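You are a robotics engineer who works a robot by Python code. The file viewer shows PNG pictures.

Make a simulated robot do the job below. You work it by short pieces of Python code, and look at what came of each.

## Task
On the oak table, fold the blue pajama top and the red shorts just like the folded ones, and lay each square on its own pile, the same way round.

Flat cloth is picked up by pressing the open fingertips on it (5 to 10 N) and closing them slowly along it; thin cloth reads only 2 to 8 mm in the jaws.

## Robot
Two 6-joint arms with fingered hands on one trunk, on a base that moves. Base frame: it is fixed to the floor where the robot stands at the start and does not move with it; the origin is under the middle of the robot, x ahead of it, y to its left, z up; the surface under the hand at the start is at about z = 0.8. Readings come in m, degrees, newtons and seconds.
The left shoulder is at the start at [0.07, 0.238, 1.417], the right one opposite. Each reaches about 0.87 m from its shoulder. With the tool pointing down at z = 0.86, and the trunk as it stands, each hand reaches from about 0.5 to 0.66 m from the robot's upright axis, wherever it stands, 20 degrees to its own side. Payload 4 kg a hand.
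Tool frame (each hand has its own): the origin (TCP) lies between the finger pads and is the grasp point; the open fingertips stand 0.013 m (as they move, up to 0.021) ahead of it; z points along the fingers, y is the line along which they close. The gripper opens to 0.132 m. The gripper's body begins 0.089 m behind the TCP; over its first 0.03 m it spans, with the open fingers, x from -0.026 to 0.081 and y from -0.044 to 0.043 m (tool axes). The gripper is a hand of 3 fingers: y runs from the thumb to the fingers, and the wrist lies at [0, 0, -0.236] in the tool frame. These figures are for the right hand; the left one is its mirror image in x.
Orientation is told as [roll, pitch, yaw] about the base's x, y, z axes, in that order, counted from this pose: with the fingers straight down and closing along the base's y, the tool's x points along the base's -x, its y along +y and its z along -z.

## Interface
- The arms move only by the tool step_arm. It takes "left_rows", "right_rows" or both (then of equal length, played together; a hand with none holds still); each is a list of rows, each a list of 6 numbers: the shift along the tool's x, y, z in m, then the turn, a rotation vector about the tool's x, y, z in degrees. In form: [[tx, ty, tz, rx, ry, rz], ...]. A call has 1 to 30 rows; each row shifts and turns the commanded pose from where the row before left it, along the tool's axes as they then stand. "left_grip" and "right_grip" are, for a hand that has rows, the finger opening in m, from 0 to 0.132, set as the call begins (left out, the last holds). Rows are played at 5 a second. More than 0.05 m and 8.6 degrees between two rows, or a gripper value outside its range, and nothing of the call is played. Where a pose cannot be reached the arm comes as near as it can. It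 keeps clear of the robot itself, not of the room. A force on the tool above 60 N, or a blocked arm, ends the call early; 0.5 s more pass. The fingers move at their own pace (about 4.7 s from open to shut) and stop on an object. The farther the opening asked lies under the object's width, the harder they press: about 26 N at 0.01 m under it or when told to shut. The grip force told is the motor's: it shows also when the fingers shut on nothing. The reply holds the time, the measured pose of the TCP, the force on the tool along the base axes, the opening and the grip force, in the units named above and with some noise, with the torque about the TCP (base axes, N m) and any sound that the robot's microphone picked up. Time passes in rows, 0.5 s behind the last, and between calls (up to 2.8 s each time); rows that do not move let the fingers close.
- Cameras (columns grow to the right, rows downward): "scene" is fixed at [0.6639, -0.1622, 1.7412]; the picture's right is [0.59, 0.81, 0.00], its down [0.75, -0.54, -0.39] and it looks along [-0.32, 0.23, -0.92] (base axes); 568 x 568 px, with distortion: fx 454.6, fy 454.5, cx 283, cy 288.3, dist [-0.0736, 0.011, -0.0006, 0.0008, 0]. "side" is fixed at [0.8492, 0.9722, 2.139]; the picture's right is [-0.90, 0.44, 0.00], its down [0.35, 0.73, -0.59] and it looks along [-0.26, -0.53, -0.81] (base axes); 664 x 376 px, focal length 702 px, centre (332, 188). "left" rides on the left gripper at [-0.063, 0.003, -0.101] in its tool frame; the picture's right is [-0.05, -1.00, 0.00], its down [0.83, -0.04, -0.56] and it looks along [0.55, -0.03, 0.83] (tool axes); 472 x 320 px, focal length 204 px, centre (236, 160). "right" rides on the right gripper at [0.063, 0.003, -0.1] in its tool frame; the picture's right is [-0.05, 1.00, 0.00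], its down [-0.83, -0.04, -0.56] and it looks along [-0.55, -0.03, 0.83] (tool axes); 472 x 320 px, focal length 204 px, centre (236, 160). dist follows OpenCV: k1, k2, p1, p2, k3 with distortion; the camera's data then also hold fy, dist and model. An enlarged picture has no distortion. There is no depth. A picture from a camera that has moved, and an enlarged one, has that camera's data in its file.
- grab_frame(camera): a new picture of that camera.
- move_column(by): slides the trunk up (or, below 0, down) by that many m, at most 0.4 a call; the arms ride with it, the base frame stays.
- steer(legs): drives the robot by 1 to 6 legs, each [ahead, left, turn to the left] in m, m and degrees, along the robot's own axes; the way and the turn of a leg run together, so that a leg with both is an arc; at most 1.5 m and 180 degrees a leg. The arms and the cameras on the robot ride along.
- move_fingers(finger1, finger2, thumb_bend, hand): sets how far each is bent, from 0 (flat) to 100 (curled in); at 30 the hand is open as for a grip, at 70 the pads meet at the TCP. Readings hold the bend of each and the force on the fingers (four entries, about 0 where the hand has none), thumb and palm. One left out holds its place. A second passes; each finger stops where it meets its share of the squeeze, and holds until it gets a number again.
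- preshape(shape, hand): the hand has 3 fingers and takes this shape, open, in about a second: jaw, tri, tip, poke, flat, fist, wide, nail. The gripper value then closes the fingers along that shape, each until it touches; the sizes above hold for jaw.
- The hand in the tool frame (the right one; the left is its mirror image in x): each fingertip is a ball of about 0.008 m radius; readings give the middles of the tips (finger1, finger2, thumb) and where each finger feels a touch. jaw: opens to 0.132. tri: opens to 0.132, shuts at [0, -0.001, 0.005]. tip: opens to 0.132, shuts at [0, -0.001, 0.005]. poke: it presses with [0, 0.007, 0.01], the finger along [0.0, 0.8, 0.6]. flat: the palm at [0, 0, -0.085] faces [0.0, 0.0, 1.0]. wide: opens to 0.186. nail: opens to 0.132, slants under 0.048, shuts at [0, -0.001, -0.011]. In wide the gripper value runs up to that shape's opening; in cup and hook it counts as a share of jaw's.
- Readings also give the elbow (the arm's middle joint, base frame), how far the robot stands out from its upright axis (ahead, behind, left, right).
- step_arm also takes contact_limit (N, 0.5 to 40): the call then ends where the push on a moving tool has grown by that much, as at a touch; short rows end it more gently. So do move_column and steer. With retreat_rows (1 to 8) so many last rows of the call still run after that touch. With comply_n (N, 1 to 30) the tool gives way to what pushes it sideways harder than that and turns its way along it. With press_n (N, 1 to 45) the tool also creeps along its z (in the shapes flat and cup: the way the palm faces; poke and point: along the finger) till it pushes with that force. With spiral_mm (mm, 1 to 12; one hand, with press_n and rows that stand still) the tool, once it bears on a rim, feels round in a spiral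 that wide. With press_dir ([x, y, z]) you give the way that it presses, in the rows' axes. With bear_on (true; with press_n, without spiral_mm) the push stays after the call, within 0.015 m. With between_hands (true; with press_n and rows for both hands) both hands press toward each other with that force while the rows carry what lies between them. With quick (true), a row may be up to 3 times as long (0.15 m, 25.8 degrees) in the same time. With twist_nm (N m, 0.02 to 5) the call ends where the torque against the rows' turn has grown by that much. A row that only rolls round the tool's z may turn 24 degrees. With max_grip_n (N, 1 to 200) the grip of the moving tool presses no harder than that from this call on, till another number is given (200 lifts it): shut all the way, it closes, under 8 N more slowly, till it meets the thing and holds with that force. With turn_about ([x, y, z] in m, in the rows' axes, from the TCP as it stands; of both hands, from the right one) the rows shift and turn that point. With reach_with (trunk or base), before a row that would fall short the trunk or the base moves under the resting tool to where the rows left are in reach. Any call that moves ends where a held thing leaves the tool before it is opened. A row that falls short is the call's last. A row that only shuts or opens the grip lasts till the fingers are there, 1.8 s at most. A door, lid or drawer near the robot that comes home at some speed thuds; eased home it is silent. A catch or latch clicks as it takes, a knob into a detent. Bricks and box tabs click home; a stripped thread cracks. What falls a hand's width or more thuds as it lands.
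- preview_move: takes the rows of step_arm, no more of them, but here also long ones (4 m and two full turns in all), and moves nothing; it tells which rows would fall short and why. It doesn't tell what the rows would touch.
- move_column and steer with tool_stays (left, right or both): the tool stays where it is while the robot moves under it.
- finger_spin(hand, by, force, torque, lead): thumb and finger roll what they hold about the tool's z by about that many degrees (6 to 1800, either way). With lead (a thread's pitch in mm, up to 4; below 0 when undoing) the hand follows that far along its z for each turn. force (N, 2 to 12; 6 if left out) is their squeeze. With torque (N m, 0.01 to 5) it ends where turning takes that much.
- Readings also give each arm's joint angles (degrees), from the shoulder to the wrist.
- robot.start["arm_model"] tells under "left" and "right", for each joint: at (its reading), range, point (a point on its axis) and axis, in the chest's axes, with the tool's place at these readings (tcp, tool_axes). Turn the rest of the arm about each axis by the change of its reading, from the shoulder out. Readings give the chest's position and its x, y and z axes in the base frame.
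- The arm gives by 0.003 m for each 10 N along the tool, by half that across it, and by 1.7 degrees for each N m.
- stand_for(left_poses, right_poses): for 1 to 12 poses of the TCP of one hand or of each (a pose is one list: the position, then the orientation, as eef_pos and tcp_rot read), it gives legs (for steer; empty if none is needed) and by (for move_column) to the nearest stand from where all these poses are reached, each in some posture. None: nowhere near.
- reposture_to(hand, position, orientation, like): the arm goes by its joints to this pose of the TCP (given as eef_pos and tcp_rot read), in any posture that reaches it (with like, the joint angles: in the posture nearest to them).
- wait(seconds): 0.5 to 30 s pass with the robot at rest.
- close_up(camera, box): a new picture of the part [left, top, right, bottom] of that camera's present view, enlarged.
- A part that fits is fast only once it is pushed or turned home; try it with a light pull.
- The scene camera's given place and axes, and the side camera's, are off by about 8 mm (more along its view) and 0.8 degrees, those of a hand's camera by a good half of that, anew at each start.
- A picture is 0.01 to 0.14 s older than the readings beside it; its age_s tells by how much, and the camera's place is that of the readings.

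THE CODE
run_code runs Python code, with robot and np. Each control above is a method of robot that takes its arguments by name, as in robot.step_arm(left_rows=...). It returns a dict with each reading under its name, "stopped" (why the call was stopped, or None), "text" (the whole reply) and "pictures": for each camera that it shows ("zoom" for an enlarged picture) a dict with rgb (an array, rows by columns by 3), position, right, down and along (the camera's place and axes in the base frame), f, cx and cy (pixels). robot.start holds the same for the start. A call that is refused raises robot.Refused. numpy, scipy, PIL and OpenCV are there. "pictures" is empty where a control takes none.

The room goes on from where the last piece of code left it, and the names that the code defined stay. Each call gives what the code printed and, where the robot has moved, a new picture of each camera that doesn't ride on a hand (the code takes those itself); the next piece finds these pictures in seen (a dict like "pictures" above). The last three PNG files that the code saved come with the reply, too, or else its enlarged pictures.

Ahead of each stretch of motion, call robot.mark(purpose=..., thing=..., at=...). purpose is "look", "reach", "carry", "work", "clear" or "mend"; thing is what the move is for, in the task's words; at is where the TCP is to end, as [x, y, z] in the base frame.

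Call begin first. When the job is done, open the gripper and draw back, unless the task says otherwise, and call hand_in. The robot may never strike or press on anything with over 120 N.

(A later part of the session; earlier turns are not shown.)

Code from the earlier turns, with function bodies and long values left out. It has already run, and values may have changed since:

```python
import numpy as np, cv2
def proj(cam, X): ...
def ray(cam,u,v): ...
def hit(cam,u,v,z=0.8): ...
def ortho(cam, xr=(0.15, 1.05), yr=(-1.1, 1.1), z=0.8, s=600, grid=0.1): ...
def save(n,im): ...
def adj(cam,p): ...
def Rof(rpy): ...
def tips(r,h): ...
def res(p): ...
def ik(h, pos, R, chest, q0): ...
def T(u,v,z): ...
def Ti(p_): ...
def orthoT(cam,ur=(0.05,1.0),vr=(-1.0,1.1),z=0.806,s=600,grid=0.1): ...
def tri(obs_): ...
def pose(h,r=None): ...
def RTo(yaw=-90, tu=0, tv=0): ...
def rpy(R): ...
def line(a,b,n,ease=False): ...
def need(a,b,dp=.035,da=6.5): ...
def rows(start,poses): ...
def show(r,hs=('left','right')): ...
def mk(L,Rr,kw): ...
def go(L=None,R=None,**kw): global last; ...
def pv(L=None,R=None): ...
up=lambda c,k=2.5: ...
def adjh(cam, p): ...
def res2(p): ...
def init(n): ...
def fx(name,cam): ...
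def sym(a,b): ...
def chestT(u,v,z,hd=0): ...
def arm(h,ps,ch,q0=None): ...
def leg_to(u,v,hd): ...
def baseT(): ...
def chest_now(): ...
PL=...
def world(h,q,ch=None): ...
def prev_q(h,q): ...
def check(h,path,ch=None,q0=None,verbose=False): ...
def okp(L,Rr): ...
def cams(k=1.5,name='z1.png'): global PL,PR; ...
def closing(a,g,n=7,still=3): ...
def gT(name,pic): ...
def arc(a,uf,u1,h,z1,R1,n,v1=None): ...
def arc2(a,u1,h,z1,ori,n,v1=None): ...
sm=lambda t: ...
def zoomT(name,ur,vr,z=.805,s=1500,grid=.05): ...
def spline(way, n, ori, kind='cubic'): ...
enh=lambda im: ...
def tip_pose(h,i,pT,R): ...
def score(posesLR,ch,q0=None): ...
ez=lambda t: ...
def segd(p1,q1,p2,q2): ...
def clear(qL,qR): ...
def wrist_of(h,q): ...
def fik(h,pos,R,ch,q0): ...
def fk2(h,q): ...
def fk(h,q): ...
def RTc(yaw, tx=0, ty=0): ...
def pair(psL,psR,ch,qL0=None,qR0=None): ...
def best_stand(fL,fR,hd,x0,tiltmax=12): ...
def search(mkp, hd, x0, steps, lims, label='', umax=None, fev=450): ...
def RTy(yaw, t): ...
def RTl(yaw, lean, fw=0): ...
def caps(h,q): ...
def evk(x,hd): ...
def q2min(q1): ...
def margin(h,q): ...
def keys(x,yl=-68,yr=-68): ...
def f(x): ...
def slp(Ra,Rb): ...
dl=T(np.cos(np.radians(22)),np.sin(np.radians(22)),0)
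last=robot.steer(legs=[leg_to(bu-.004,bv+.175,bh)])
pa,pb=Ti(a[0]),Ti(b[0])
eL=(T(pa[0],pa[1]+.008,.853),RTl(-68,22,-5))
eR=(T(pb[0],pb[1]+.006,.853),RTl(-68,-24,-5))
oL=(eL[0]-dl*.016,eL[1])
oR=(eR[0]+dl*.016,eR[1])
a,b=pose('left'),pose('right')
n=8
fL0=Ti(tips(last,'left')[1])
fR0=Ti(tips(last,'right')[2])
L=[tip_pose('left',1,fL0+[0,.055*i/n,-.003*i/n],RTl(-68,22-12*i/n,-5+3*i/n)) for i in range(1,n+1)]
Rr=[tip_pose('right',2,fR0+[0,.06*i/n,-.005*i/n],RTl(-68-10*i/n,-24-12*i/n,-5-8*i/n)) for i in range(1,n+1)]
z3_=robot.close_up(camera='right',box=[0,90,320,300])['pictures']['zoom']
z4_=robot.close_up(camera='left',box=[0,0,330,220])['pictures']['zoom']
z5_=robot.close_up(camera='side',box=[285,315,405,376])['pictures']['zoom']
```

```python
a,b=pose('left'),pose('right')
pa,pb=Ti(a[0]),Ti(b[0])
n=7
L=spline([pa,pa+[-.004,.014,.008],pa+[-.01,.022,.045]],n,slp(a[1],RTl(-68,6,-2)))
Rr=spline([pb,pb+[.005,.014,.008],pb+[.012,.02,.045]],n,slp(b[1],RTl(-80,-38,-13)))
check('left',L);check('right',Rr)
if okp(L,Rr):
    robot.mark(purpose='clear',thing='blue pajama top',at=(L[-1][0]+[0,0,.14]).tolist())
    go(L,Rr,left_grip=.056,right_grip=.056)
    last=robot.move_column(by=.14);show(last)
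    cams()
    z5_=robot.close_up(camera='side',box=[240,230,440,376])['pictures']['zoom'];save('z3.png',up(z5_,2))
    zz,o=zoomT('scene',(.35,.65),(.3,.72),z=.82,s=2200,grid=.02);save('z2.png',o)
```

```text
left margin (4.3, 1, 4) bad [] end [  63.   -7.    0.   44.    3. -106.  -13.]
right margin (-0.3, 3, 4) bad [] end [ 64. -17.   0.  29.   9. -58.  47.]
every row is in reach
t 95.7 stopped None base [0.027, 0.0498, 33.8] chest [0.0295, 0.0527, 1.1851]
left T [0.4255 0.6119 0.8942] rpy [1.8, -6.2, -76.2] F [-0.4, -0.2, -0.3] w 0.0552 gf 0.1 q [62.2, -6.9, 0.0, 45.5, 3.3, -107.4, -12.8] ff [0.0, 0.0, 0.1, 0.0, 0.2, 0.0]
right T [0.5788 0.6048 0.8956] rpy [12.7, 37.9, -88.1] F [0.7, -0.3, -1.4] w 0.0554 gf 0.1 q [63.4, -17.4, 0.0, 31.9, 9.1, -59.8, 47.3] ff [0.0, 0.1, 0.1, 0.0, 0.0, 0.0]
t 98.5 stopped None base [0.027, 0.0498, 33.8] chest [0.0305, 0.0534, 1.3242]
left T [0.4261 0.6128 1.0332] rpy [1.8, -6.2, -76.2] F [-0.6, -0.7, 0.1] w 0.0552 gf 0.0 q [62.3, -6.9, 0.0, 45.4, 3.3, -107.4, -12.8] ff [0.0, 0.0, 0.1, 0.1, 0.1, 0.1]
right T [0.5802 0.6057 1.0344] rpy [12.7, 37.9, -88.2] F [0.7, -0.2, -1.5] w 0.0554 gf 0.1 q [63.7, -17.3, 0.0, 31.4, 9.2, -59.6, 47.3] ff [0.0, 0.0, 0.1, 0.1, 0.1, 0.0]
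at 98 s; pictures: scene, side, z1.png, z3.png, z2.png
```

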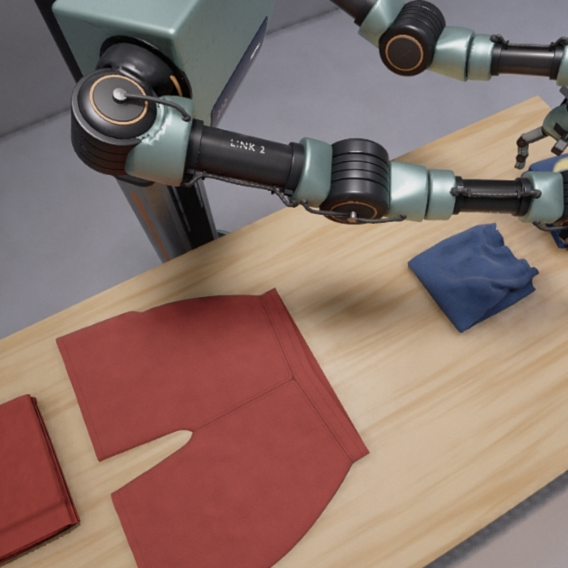

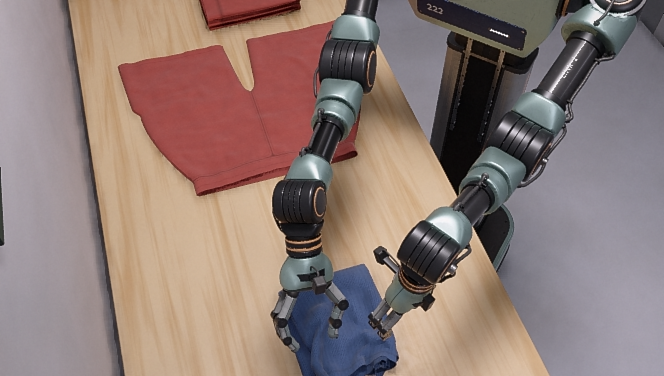

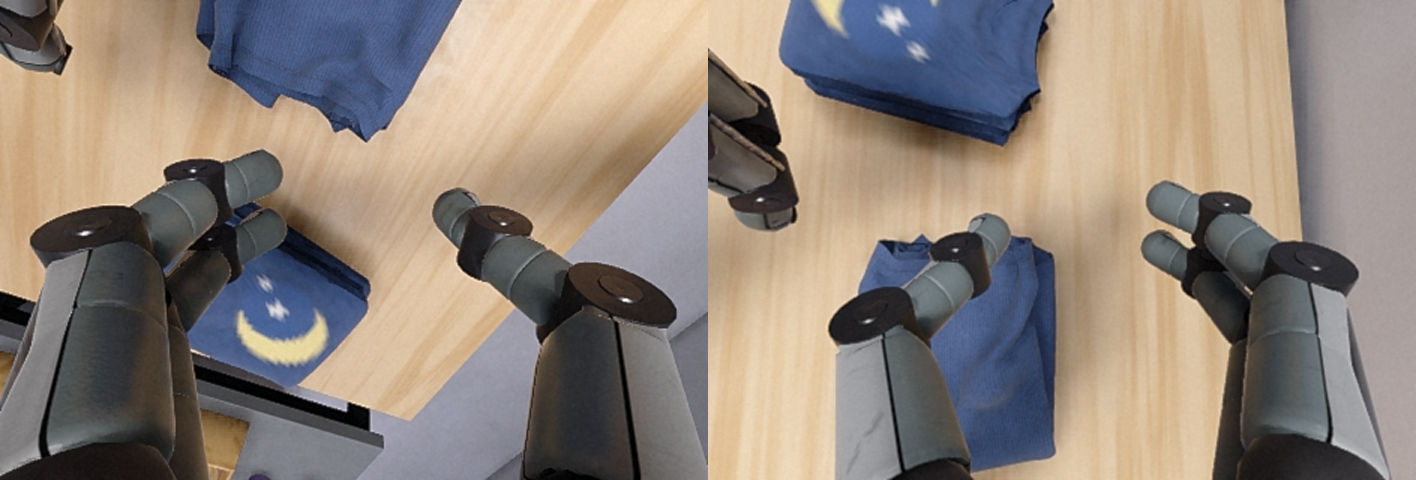

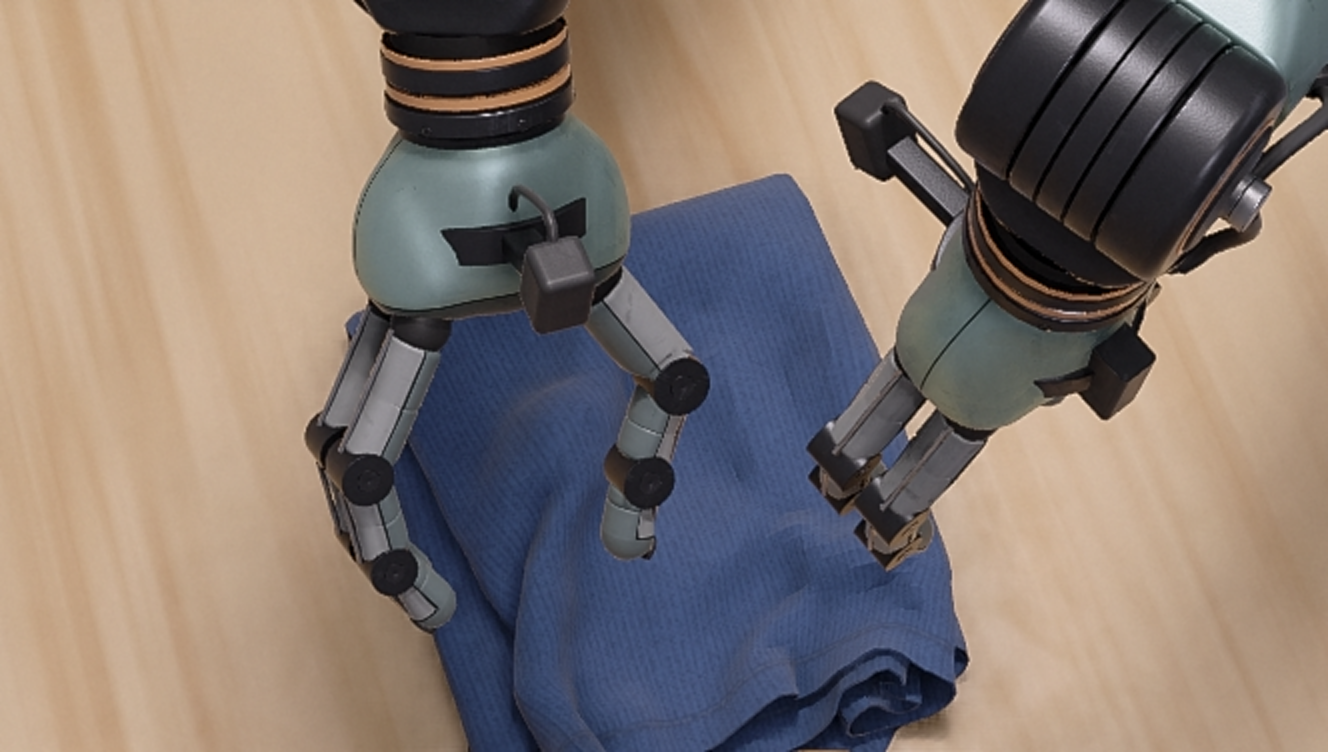

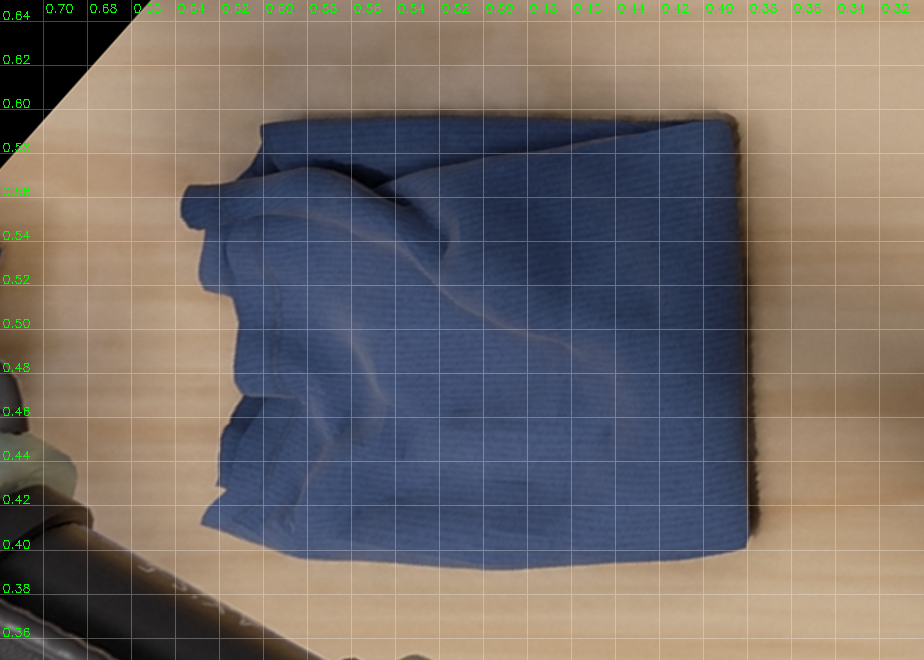

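```python
z4_=robot.close_up(camera='left',box=[115,0,320,110])['pictures']['zoom']
ZR3=robot.close_up(camera='right',box=[35,0,245,110])['pictures']['zoom']
ZL3=robot.close_up(camera='left',box=[110,125,260,270])['pictures']['zoom']
save('z1.png',up(z4_,2.5))
a_=orthoT(fx('left',ZL3),ur=(.28,.64),vr=(.70,1.02),z=.85,s=1800,grid=.05);b_=orthoT(fx('right',ZR3),ur=(.28,.64),vr=(.70,1.02),z=.85,s=1800,grid=.05)
save('z2.png',np.hstack([a_,b_]))
z5_=robot.close_up(camera='scene',box=[400,210,550,340])['pictures']['zoom'];save('z3.png',enh(up(z5_,1.8)))
```

```text
at 98 s; pictures: z1.png, z2.png, z3.png
```

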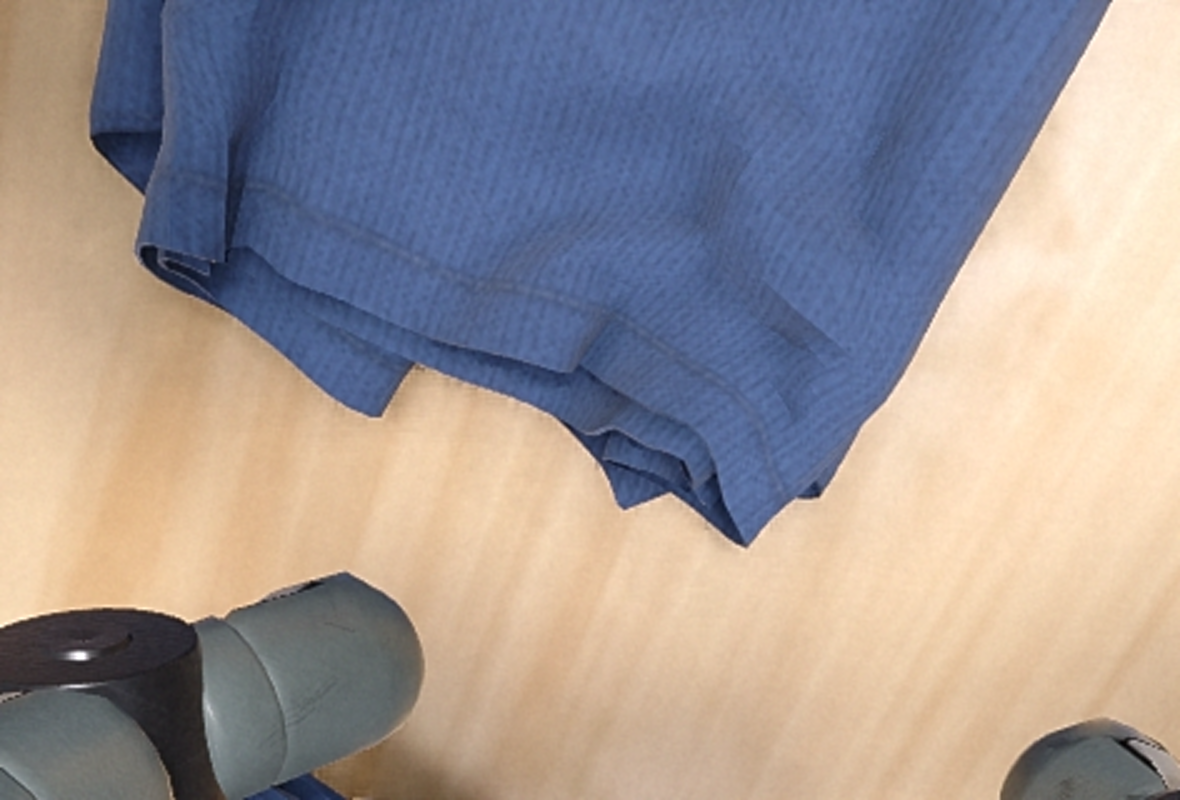

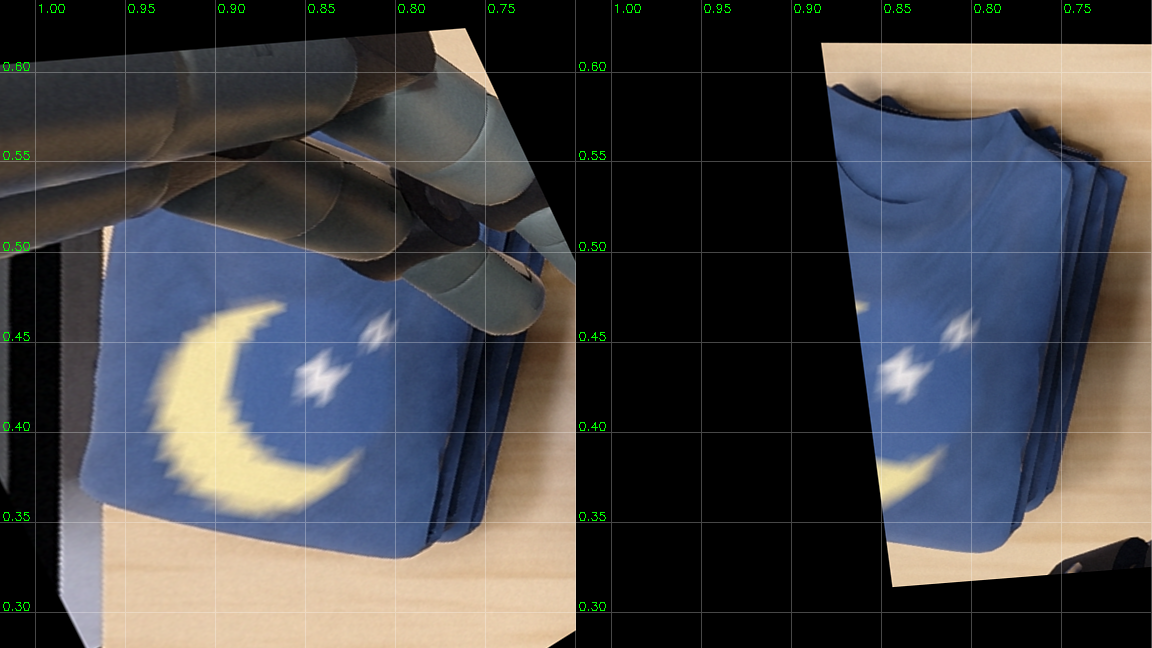

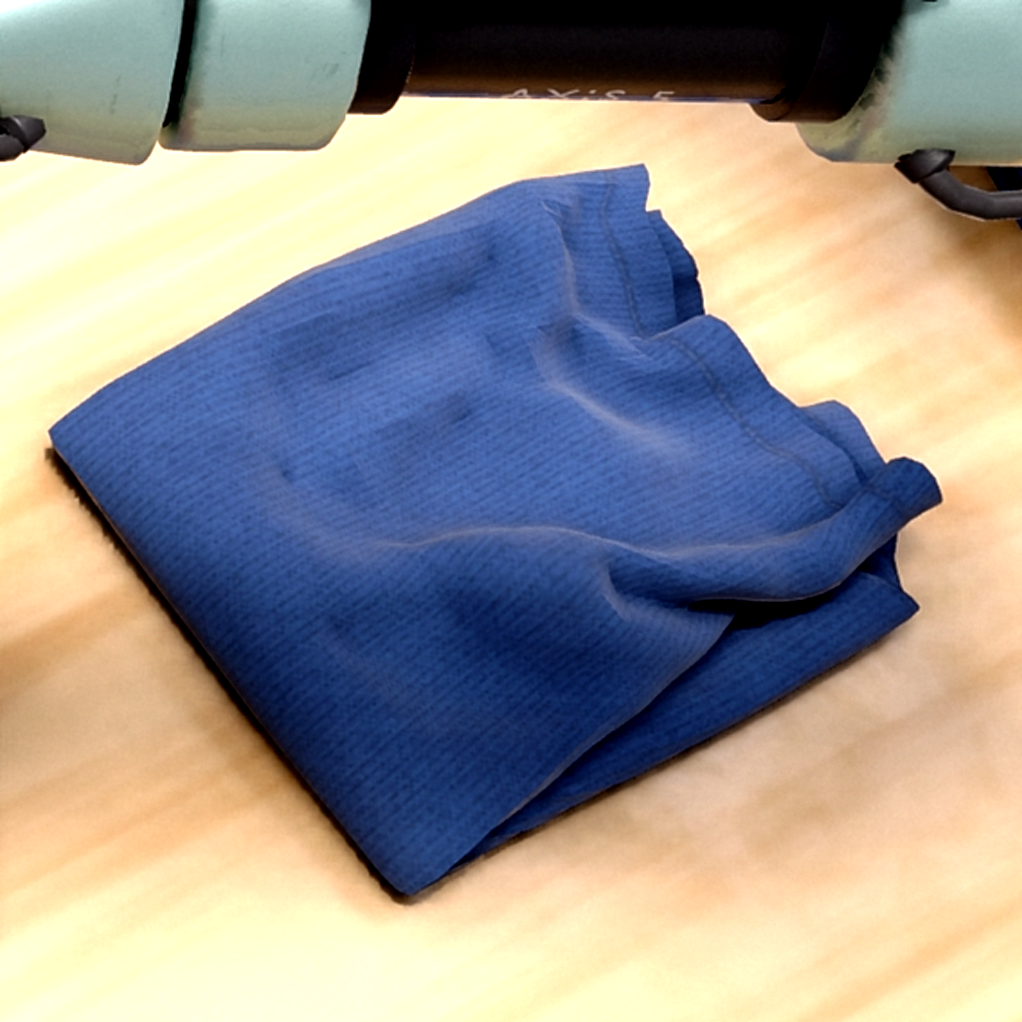

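```python
ax=np.array([np.cos(np.radians(-9.5)),np.sin(np.radians(-9.5)),0]);PC=np.array([.462,.855,0])
def RP(t): return RTo(-99.5,t*ax[0],t*ax[1])
CP=[(T(.498,.40,.82),RTo(-180,0,0)),(T(.498,.46,.98),RTo(-180,8,0)),(T(.51,.55,1.13),RTo(-165,15,0)),(T(*(PC+ax*.14+[0,0,1.13])),RP(15)),
    (T(*(PC+ax*.02+[0,0,1.02])),RP(30)),(T(*(PC-ax*.105+[0,0,.885])),RP(60)),(T(*(PC-ax*.16+[0,0,.89])),RP(60))]
def evc(ch,P_=CP,h='left',q=None):
    q=np.array(q if q is not None else [20,0,0,80,0,-90,-80.]);o=[]
    for ps in P_:
        q,e_=fik(h,*ps,ch,q);m=margin(h,q);o.append((round(float(m.min()-e_*1000),1),int(m.argmin()+1),q.copy()))
    return o
out=[]
for hd_ in(-25,-10,5,20):
    for ub in(-.08,0,.07):
        for vb in(.1,.2,.3,.4,.5):
            for zc_ in(1.324,1.39):
                o=evc(chestT(ub,vb,zc_,hd_));out.append((min(k[0] for k in o),hd_,ub,vb,zc_,o))
for o in sorted(out,key=lambda o:-o[0])[:8]: print(o[:5],[(k[0],k[1]) for k in o[5]])
for k in sorted(out,key=lambda o:-o[0])[0][5]: print(k[2].round(),fk('left',k[2])[2][3].round(2))
```

```text
(-6.4, -10, -0.08, 0.3, 1.39) [(7.4, 2), (7.2, 6), (-6.4, 6), (8.2, 4), (7.1, 4), (21.5, 4), (11.0, 1)]
(-8.2, 5, 0, 0.2, 1.39) [(0.1, 2), (5.5, 6), (-8.2, 6), (-1.0, 4), (21.7, 4), (5.5, 4), (3.0, 5)]
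(-9.6, -10, -0.08, 0.4, 1.39) [(0.1, 2), (-2.3, 2), (-9.6, 6), (12.8, 6), (24.7, 1), (16.8, 1), (5.1, 1)]
(-10.6, 5, 0.07, 0.2, 1.39) [(-2.4, 2), (1.6, 6), (-9.3, 6), (14.5, 6), (28.4, 4), (-1.6, 5), (-10.6, 5)]
(-17.2, 20, 0.07, 0.2, 1.39) [(-16.0, 2), (-17.2, 2), (-11.7, 6), (1.1, 4), (23.6, 4), (6.6, 4), (7.5, 4)]
(-19.7, -10, -0.08, 0.5, 1.324) [(-6.2, 2), (-14.2, 2), (-12.5, 6), (-1.0, 6), (25.7, 4), (4.2, 1), (-19.7, 1)]
(-21.0, 20, 0.07, 0.2, 1.324) [(-20.2, 2), (-20.0, 2), (-21.0, 6), (1.1, 4), (28.4, 4), (18.4, 4), (16.3, 5)]
(-24.3, 5, 0.07, 0.3, 1.39) [(-16.5, 2), (-21.1, 2), (-18.5, 6), (8.5, 6), (-24.3, 1), (19.2, 1), (9.3, 1)]
[ 28.  -4.   0.  56.  -4. -83. -78.] [ 0.24  0.21 -0.27]
[  21.    3.    0.   94.    1. -108.  -80.] [ 0.21  0.25 -0.29]
[  30.   24.    0.  108.   24. -121.  -59.] [ 0.24  0.36 -0.24]
[ 53.  47.   0.  48.  35. -95. -29.] [ 0.26  0.47 -0.11]
[-29.  87.   0.  82.  96. -32. -11.] [ 0.09  0.56 -0.03]
[-43.  59.   0.  68.  23.  31.  39.] [-0.02  0.51 -0.14]
[-55.  62.   0.  70.  37.  38.  29.] [-0.04  0.52 -0.11]
at 98 s; pictures: none, as the robot has not moved
```

```python
chA=chestT(-.10,.30,1.39,-10)
for k in evc(chA,[(T(.498,.40,.82),RTo(-180,0,0)),(T(.505,.46,.98),RTo(-180,0,0)),(T(.53,.53,1.08),RTo(-175,4,0)),(T(.59,.55,1.13),RTo(-135,10,0)),(T(.63,.55,1.13),RP(15))]): print(k[0],k[1],k[2].round())
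for k in evc(chestT(-.13,.58,1.39,-10),CP[3:5]+[(T(*(PC-ax*.105+[0,0,.885])),RP(50)),(T(*(PC-ax*.16+[0,0,.89])),RP(50))],q=[50,10,0,60,0,-95,0]): print(k[0],k[1],k[2].round())
robot.mark(purpose='reach',thing='blue pajama top',at=T(.498,.40,.86).tolist())
last=robot.move_column(by=.066)
last=robot.steer(legs=[leg_to(-.10,.30,-10)]);show(last);print(baseT())
zz,o=zoomT('side',(.35,.65),(.3,.62),z=.815,s=2200,grid=.02);save('z2.png',o)
```

```text
8.1 4 [ 33.  -4.   0.  47.  -3. -80. -78.]
4.8 6 [  32.    4.    0.   78.    3. -110.  -81.]
-4.1 6 [  39.   15.    0.   84.   13. -119.  -77.]
1.3 6 [  49.   16.    0.   74.   12. -114.  -41.]
10.4 6 [  52.   17.    0.   66.   13. -105.   -6.]
10.4 6 [  52.   17.    0.   66.   14. -105.   -6.]
31.9 6 [  9.  32.   0. 107.  29. -83.   9.]
34.8 1 [-31.  33.   0. 108.  10. -27.  23.]
23.5 1 [-43.  38.   0. 114.  -4. -23.  42.]
t 103.1 stopped None base [-0.0513, 0.3059, -18.1] chest [-0.051, 0.3068, 1.3908]
left T [0.5917 0.3222 1.1005] rpy [1.8, -6.2, -128.1] F [-1.0, 0.4, -0.2] w 0.0552 gf 0.0 q [62.1, -6.9, 0.0, 45.9, 3.3, -107.6, -12.8] ff [0.0, 0.1, 0.1, 0.1, 0.1, 0.1]
right T [0.6811 0.1971 1.101 ] rpy [12.7, 37.9, -140.0] F [-0.1, -0.4, -1.1] w 0.0557 gf 0.1 q [63.3, -17.4, 0.0, 32.0, 9.1, -59.9, 47.3] ff [0.0, 0.1, 0.0, 0.0, 0.0, 0.0]
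(np.float64(-0.0941), np.float64(0.2955), -9.95)
at 103 s; pictures: scene, side, z2.png
```

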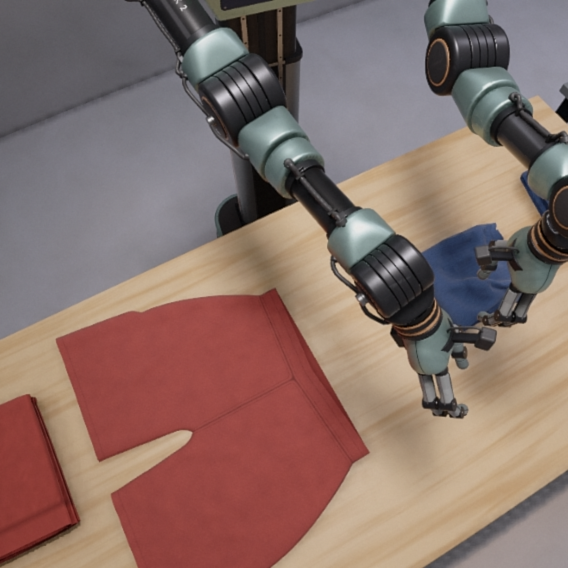

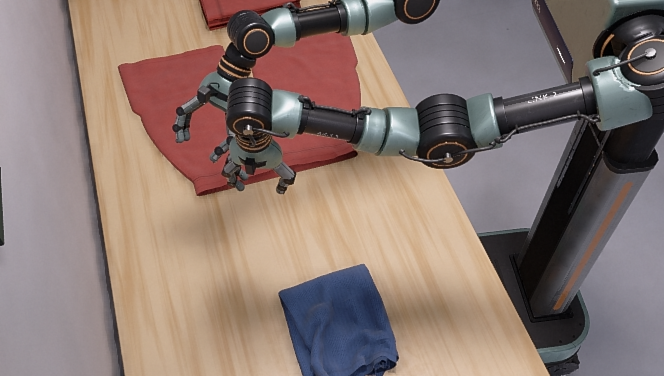

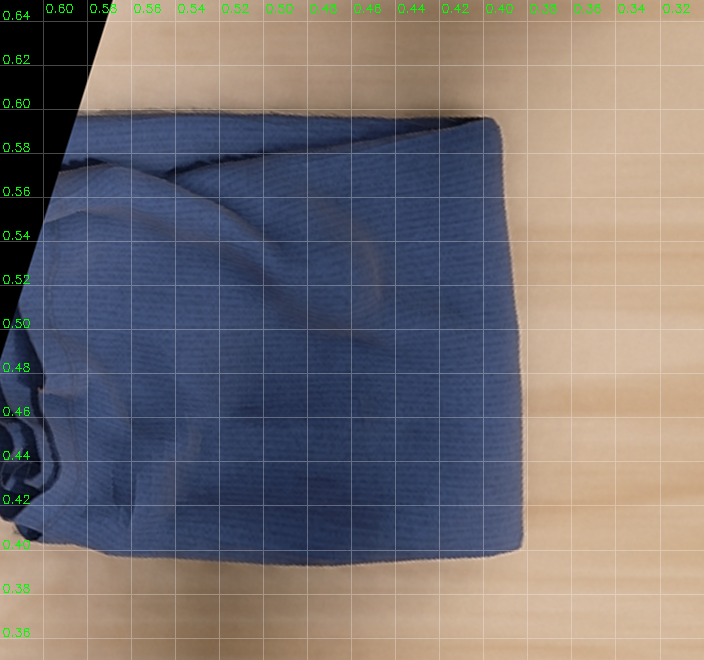

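```python
a,b=pose('left'),pose('right')
RG=RTo(-181,0,4.5)
gL=(T(.498,.401,.848),RG)
rest=world('right',[18,8,0,92,7,-92,0]);print(Ti(rest[0]),rpy(rest[1]))
n=15
oL,oR=slp(a[1],RG),slp(b[1],rest[1])
L=spline([Ti(a[0]),(.535,.385,.98),(.50,.401,.885),Ti(gL[0])],n,lambda t:oL(sm(t*1.1)))
Rr=line(b,rest,n,True)
check('left',L);check('right',Rr);print(min(pair(x,y,chest_now())[3] for x,y in zip(L,Rr)))
if okp(L,Rr):
    robot.mark(purpose='reach',thing='blue pajama top',at=T(.498,.401,.82).tolist())
    go(L,Rr,left_grip=.04)
    cams()
    print([Ti(t).round(4).tolist() for t in tips(last,'left')])
    save('z2.png',orthoT(fx('left',PL),ur=(.38,.63),vr=(.3,.55),z=.815,s=3000,grid=.02))
```

```text
[ 0.42099465 -0.08834559  0.95490029] [  18.11656535   -0.96810103 -108.1786394 ]
left margin (6.4, 12, 2) bad [] end [ 31.  -5.   0.  56.  -9. -87. -78.]
right margin (2.9, 0, 4) bad [] end [ 18.   8.   0.  92.   7. -92.   0.]
0.07800687494056496
every row is in reach
t 107.1 stopped None base [-0.0513, 0.306, -18.1] chest [-0.0529, 0.3059, 1.3908]
left T [0.4969 0.4006 0.8481] rpy [-4.7, -0.2, 170.8] F [-0.8, 0.0, -0.1] w 0.0403 gf 0.1 q [30.4, -5.6, 0.0, 56.6, -9.4, -88.1, -77.8] ff [0.0, 0.0, 0.1, 0.1, 0.1, 0.1]
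right T [ 0.4205 -0.0893  0.9544] rpy [18.4, -0.8, -108.1] F [0.7, -0.1, -0.5] w 0.0557 gf 0.1 q [17.7, 8.4, 0.0, 92.7, 7.6, -91.9, 0.1] ff [0.0, 0.0, 0.1, 0.0, 0.0, 0.0]
[[0.4848, 0.3729, 0.8404], [0.5088, 0.3732, 0.84], [0.4978, 0.4297, 0.8466]]
at 107 s; pictures: scene, side, z1.png, z2.png
```

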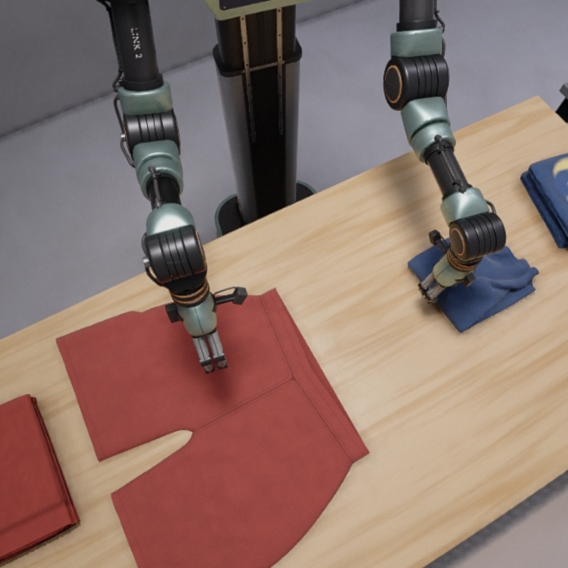

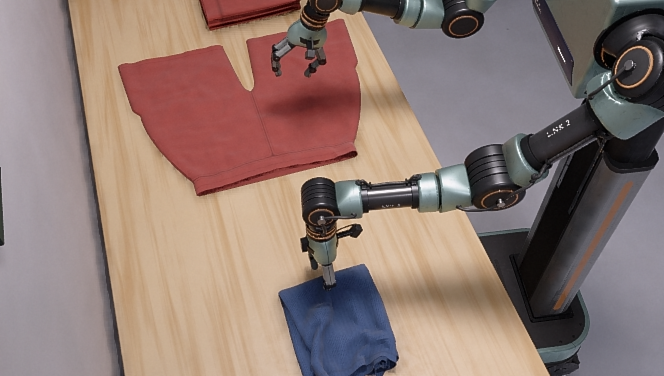

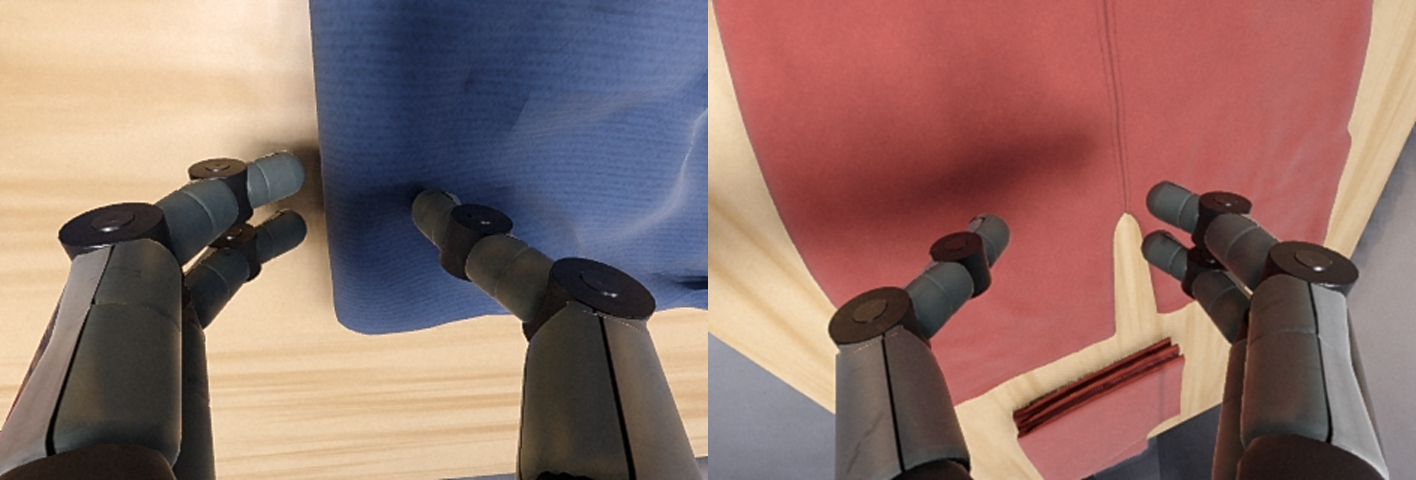

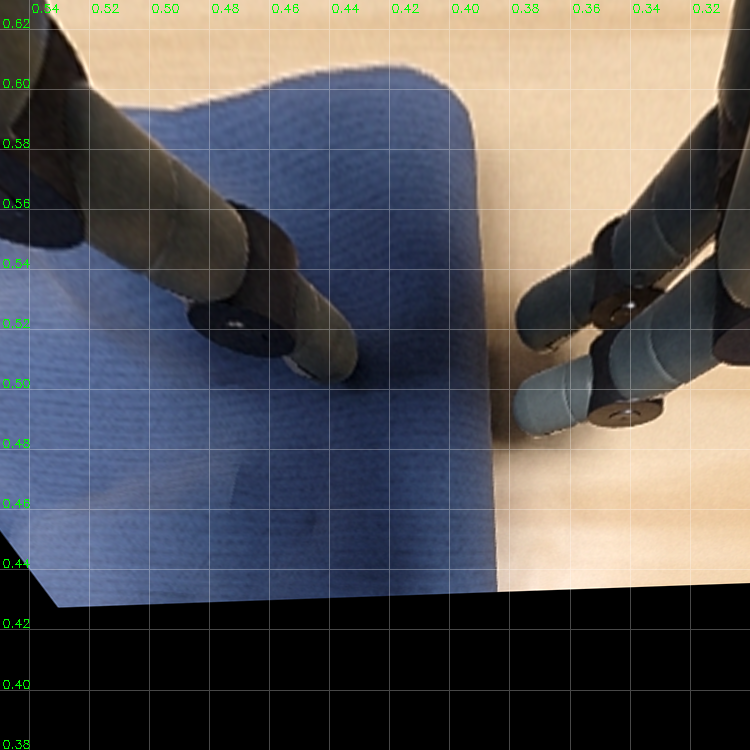

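```python
a=pose('left');RG=RTo(-182,0,4.5)
gL=(T(.498,.403,.824),RG)
robot.mark(purpose='reach',thing='blue pajama top',at=T(.498,.403,.817).tolist())
go(line(a,gL,4)+[gL]*5,None,press_n=7)
print([Ti(t).round(4).tolist() for t in tips(last,'left')],last['left_wrist_torque'])
im0=up(robot.grab_frame(camera='left')['pictures']['left'],1.5)
if last['left_force'][2]>4:
    a=pose('left');gL=(a[0]+T(0,.012,0),RG)
    robot.mark(purpose='work',thing='blue pajama top',at=gL[0].tolist())
    go(closing(a,gL,7,3),None,press_n=7,left_grip=0)
    print([Ti(t).round(4).tolist() for t in tips(last,'left')])
save('z1.png',np.hstack([im0,up(robot.grab_frame(camera='left')['pictures']['left'],1.5)]))
z5_=robot.close_up(camera='scene',box=[400,210,550,340])['pictures']['zoom'];save('z2.png',enh(up(z5_,1.5)))
z5_=robot.close_up(camera='side',box=[260,240,420,340])['pictures']['zoom'];save('z3.png',up(z5_,1.8))
```

```text
t 109.1 stopped None base [-0.0513, 0.306, -18.1] chest [-0.0545, 0.3058, 1.3908]
left T [0.4992 0.4028 0.8161] rpy [-4.7, 0.2, 170.1] F [-2.5, 0.0, 7.9] w 0.0396 gf 0.2 q [32.5, -5.0, 0.0, 47.2, -8.9, -80.4, -77.6] ff [0.1, 0.0, 0.0, 0.0, 0.0, 0.0]
right T [ 0.4198 -0.0896  0.9546] rpy [18.4, -0.8, -108.1] F [0.6, 0.0, -0.8] w 0.0557 gf 0.0 q [17.8, 8.4, 0.0, 92.6, 7.6, -91.8, 0.1] ff [0.1, 0.0, 0.0, 0.0, 0.0, 0.0]
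[[0.4868, 0.3753, 0.8084], [0.5108, 0.3753, 0.8081], [0.5004, 0.4319, 0.8146]] [0.21, -0.14, 0.05]
t 111.7 stopped None base [-0.0513, 0.3061, -18.1] chest [-0.0537, 0.3064, 1.3908]
left T [0.4994 0.4161 0.816 ] rpy [-4.2, -0.1, 169.6] F [-1.0, 1.2, 6.0] w 0.0079 gf 26.4 q [31.7, -3.5, 0.0, 48.7, -7.1, -81.2, -79.3] ff [0.0, 0.0, 0.0, 0.0, 0.1, 0.1]
right T [ 0.4203 -0.089   0.9547] rpy [18.4, -0.8, -108.0] F [0.6, -0.3, -0.8] w 0.0557 gf 0.0 q [17.7, 8.4, 0.0, 92.7, 7.6, -91.9, 0.1] ff [0.1, 0.0, 0.1, 0.0, 0.0, 0.0]
[[0.4874, 0.419, 0.8136], [0.5117, 0.4181, 0.8136], [0.5002, 0.4331, 0.8148]]
at 114 s; pictures: scene, side, z1.png, z2.png, z3.png
```

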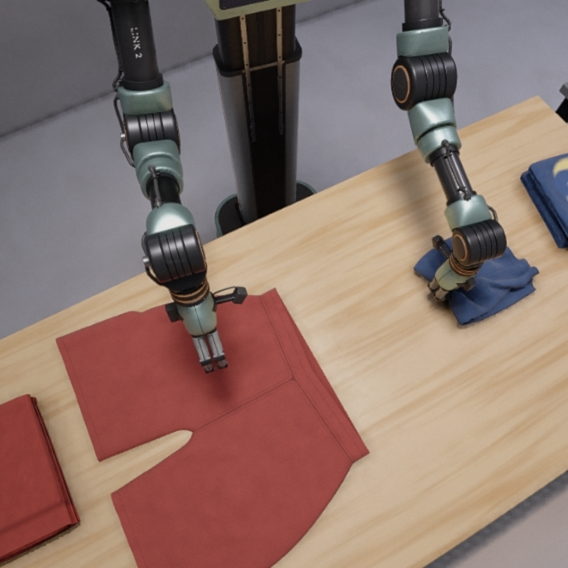

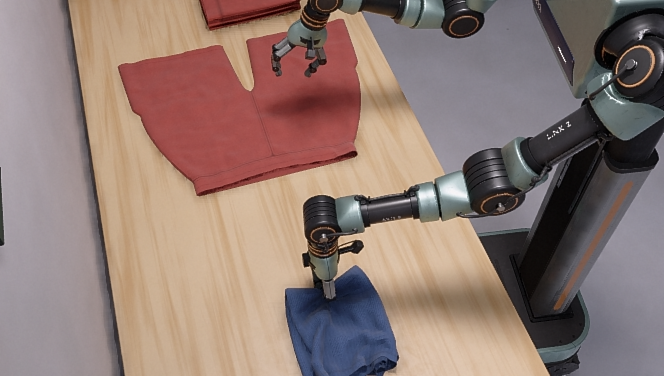

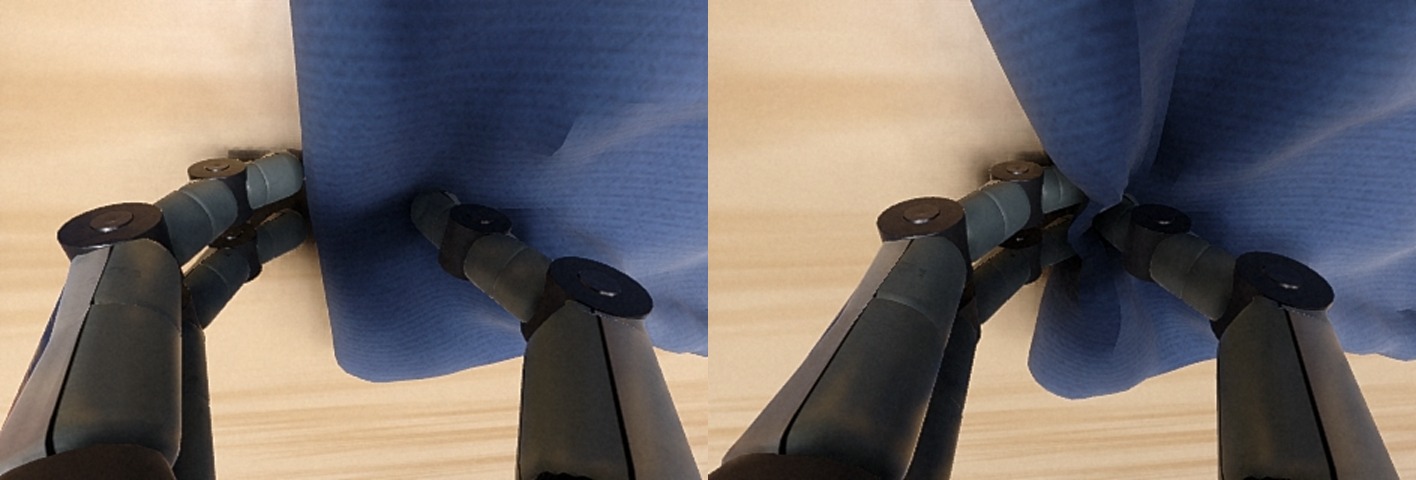

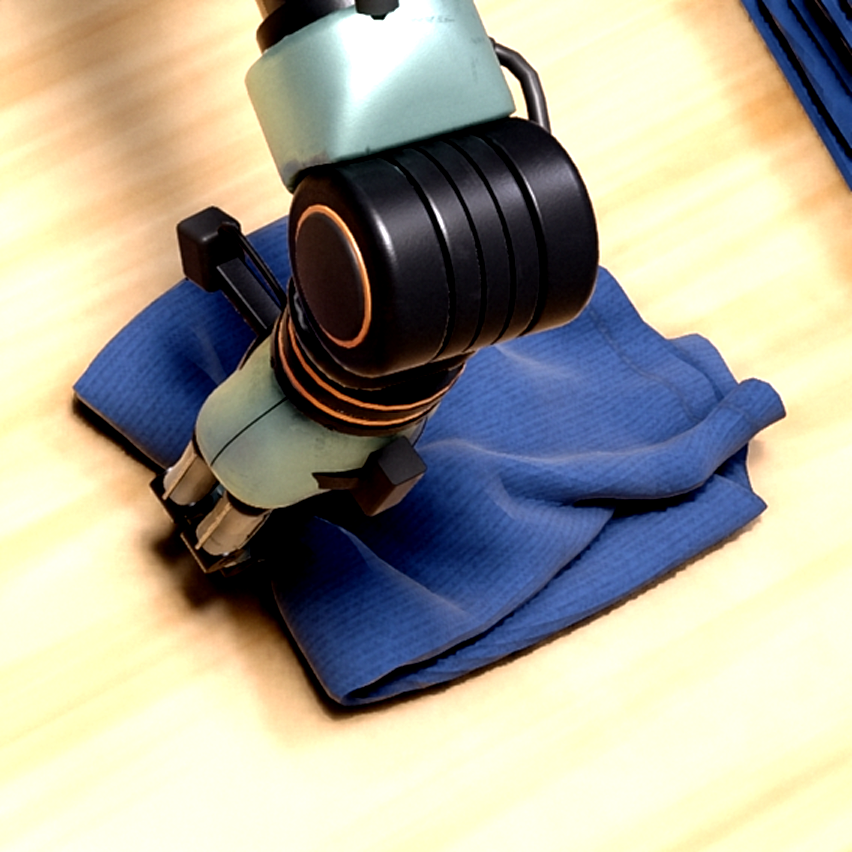

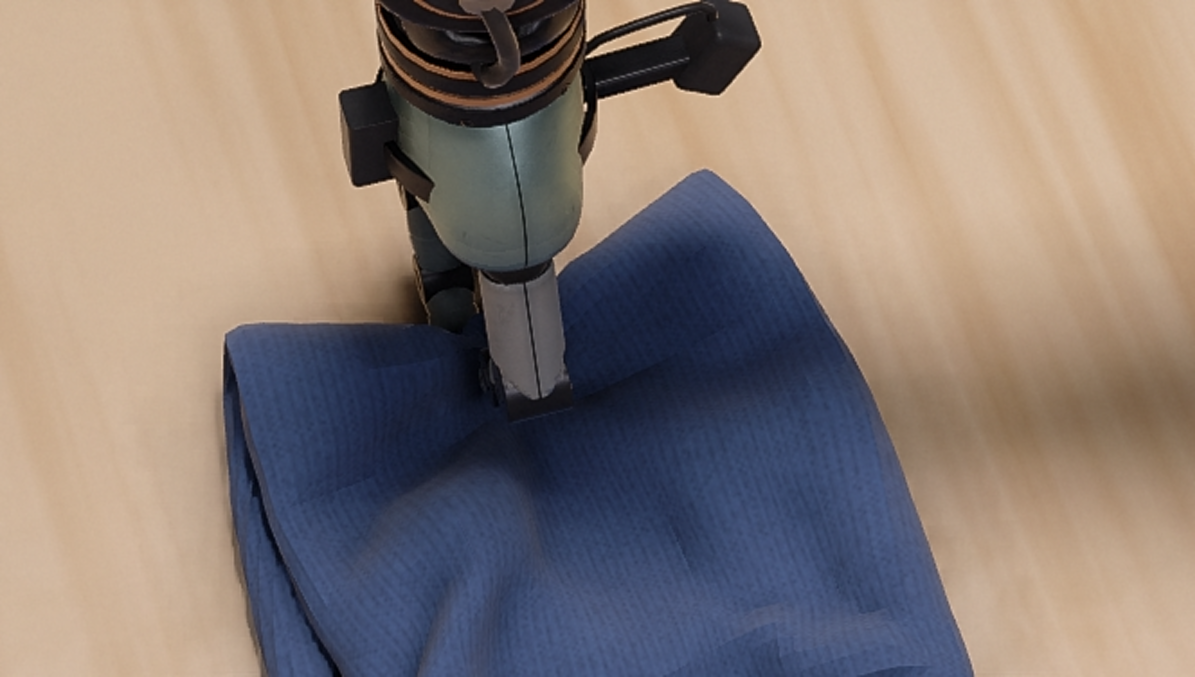

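```python
a=pose('left');pa=Ti(a[0])
n=12
L=spline([pa,pa+[.001,.008,.06],(.508,.47,.96),(.52,.52,1.03)],n,slp(a[1],RTo(-180,2,0)))
check('left',L)
if okp(L,None):
    robot.mark(purpose='carry',thing='blue pajama top',at=T(*(PC-ax*.105+[0,0,.885])).tolist())
    go(L,None)
    im0=up(robot.grab_frame(camera='left')['pictures']['left'],2);save('z1.png',im0)
    z5_=robot.close_up(camera='scene',box=[400,150,568,340])['pictures']['zoom'];save('z2.png',enh(up(z5_,1.5)))
    z5_=robot.close_up(camera='side',box=[230,220,450,376])['pictures']['zoom'];save('z3.png',up(z5_,1.8))
```

```text
left margin (0.2, 11, 6) bad [] end [  34.   13.    0.   83.   12. -115.  -82.]
every row is in reach
t 117.2 stopped None base [-0.0513, 0.306, -18.1] chest [-0.0525, 0.3066, 1.3908]
left T [0.5196 0.5203 1.0275] rpy [-0.1, 1.5, 171.8] F [-0.9, 0.0, -0.9] w 0.0066 gf 25.8 q [33.6, 13.1, 0.0, 83.4, 11.9, -115.5, -82.0] ff [0.0, 0.0, 0.1, 0.1, 0.0, 0.1]
right T [ 0.4203 -0.0886  0.9547] rpy [18.4, -0.9, -108.1] F [0.5, -0.3, -1.0] w 0.0557 gf 0.2 q [17.6, 8.4, 0.0, 92.9, 7.6, -92.0, 0.1] ff [0.0, 0.1, 0.1, 0.1, 0.1, 0.0]
at 119 s; pictures: scene, side, z1.png, z2.png, z3.png
```

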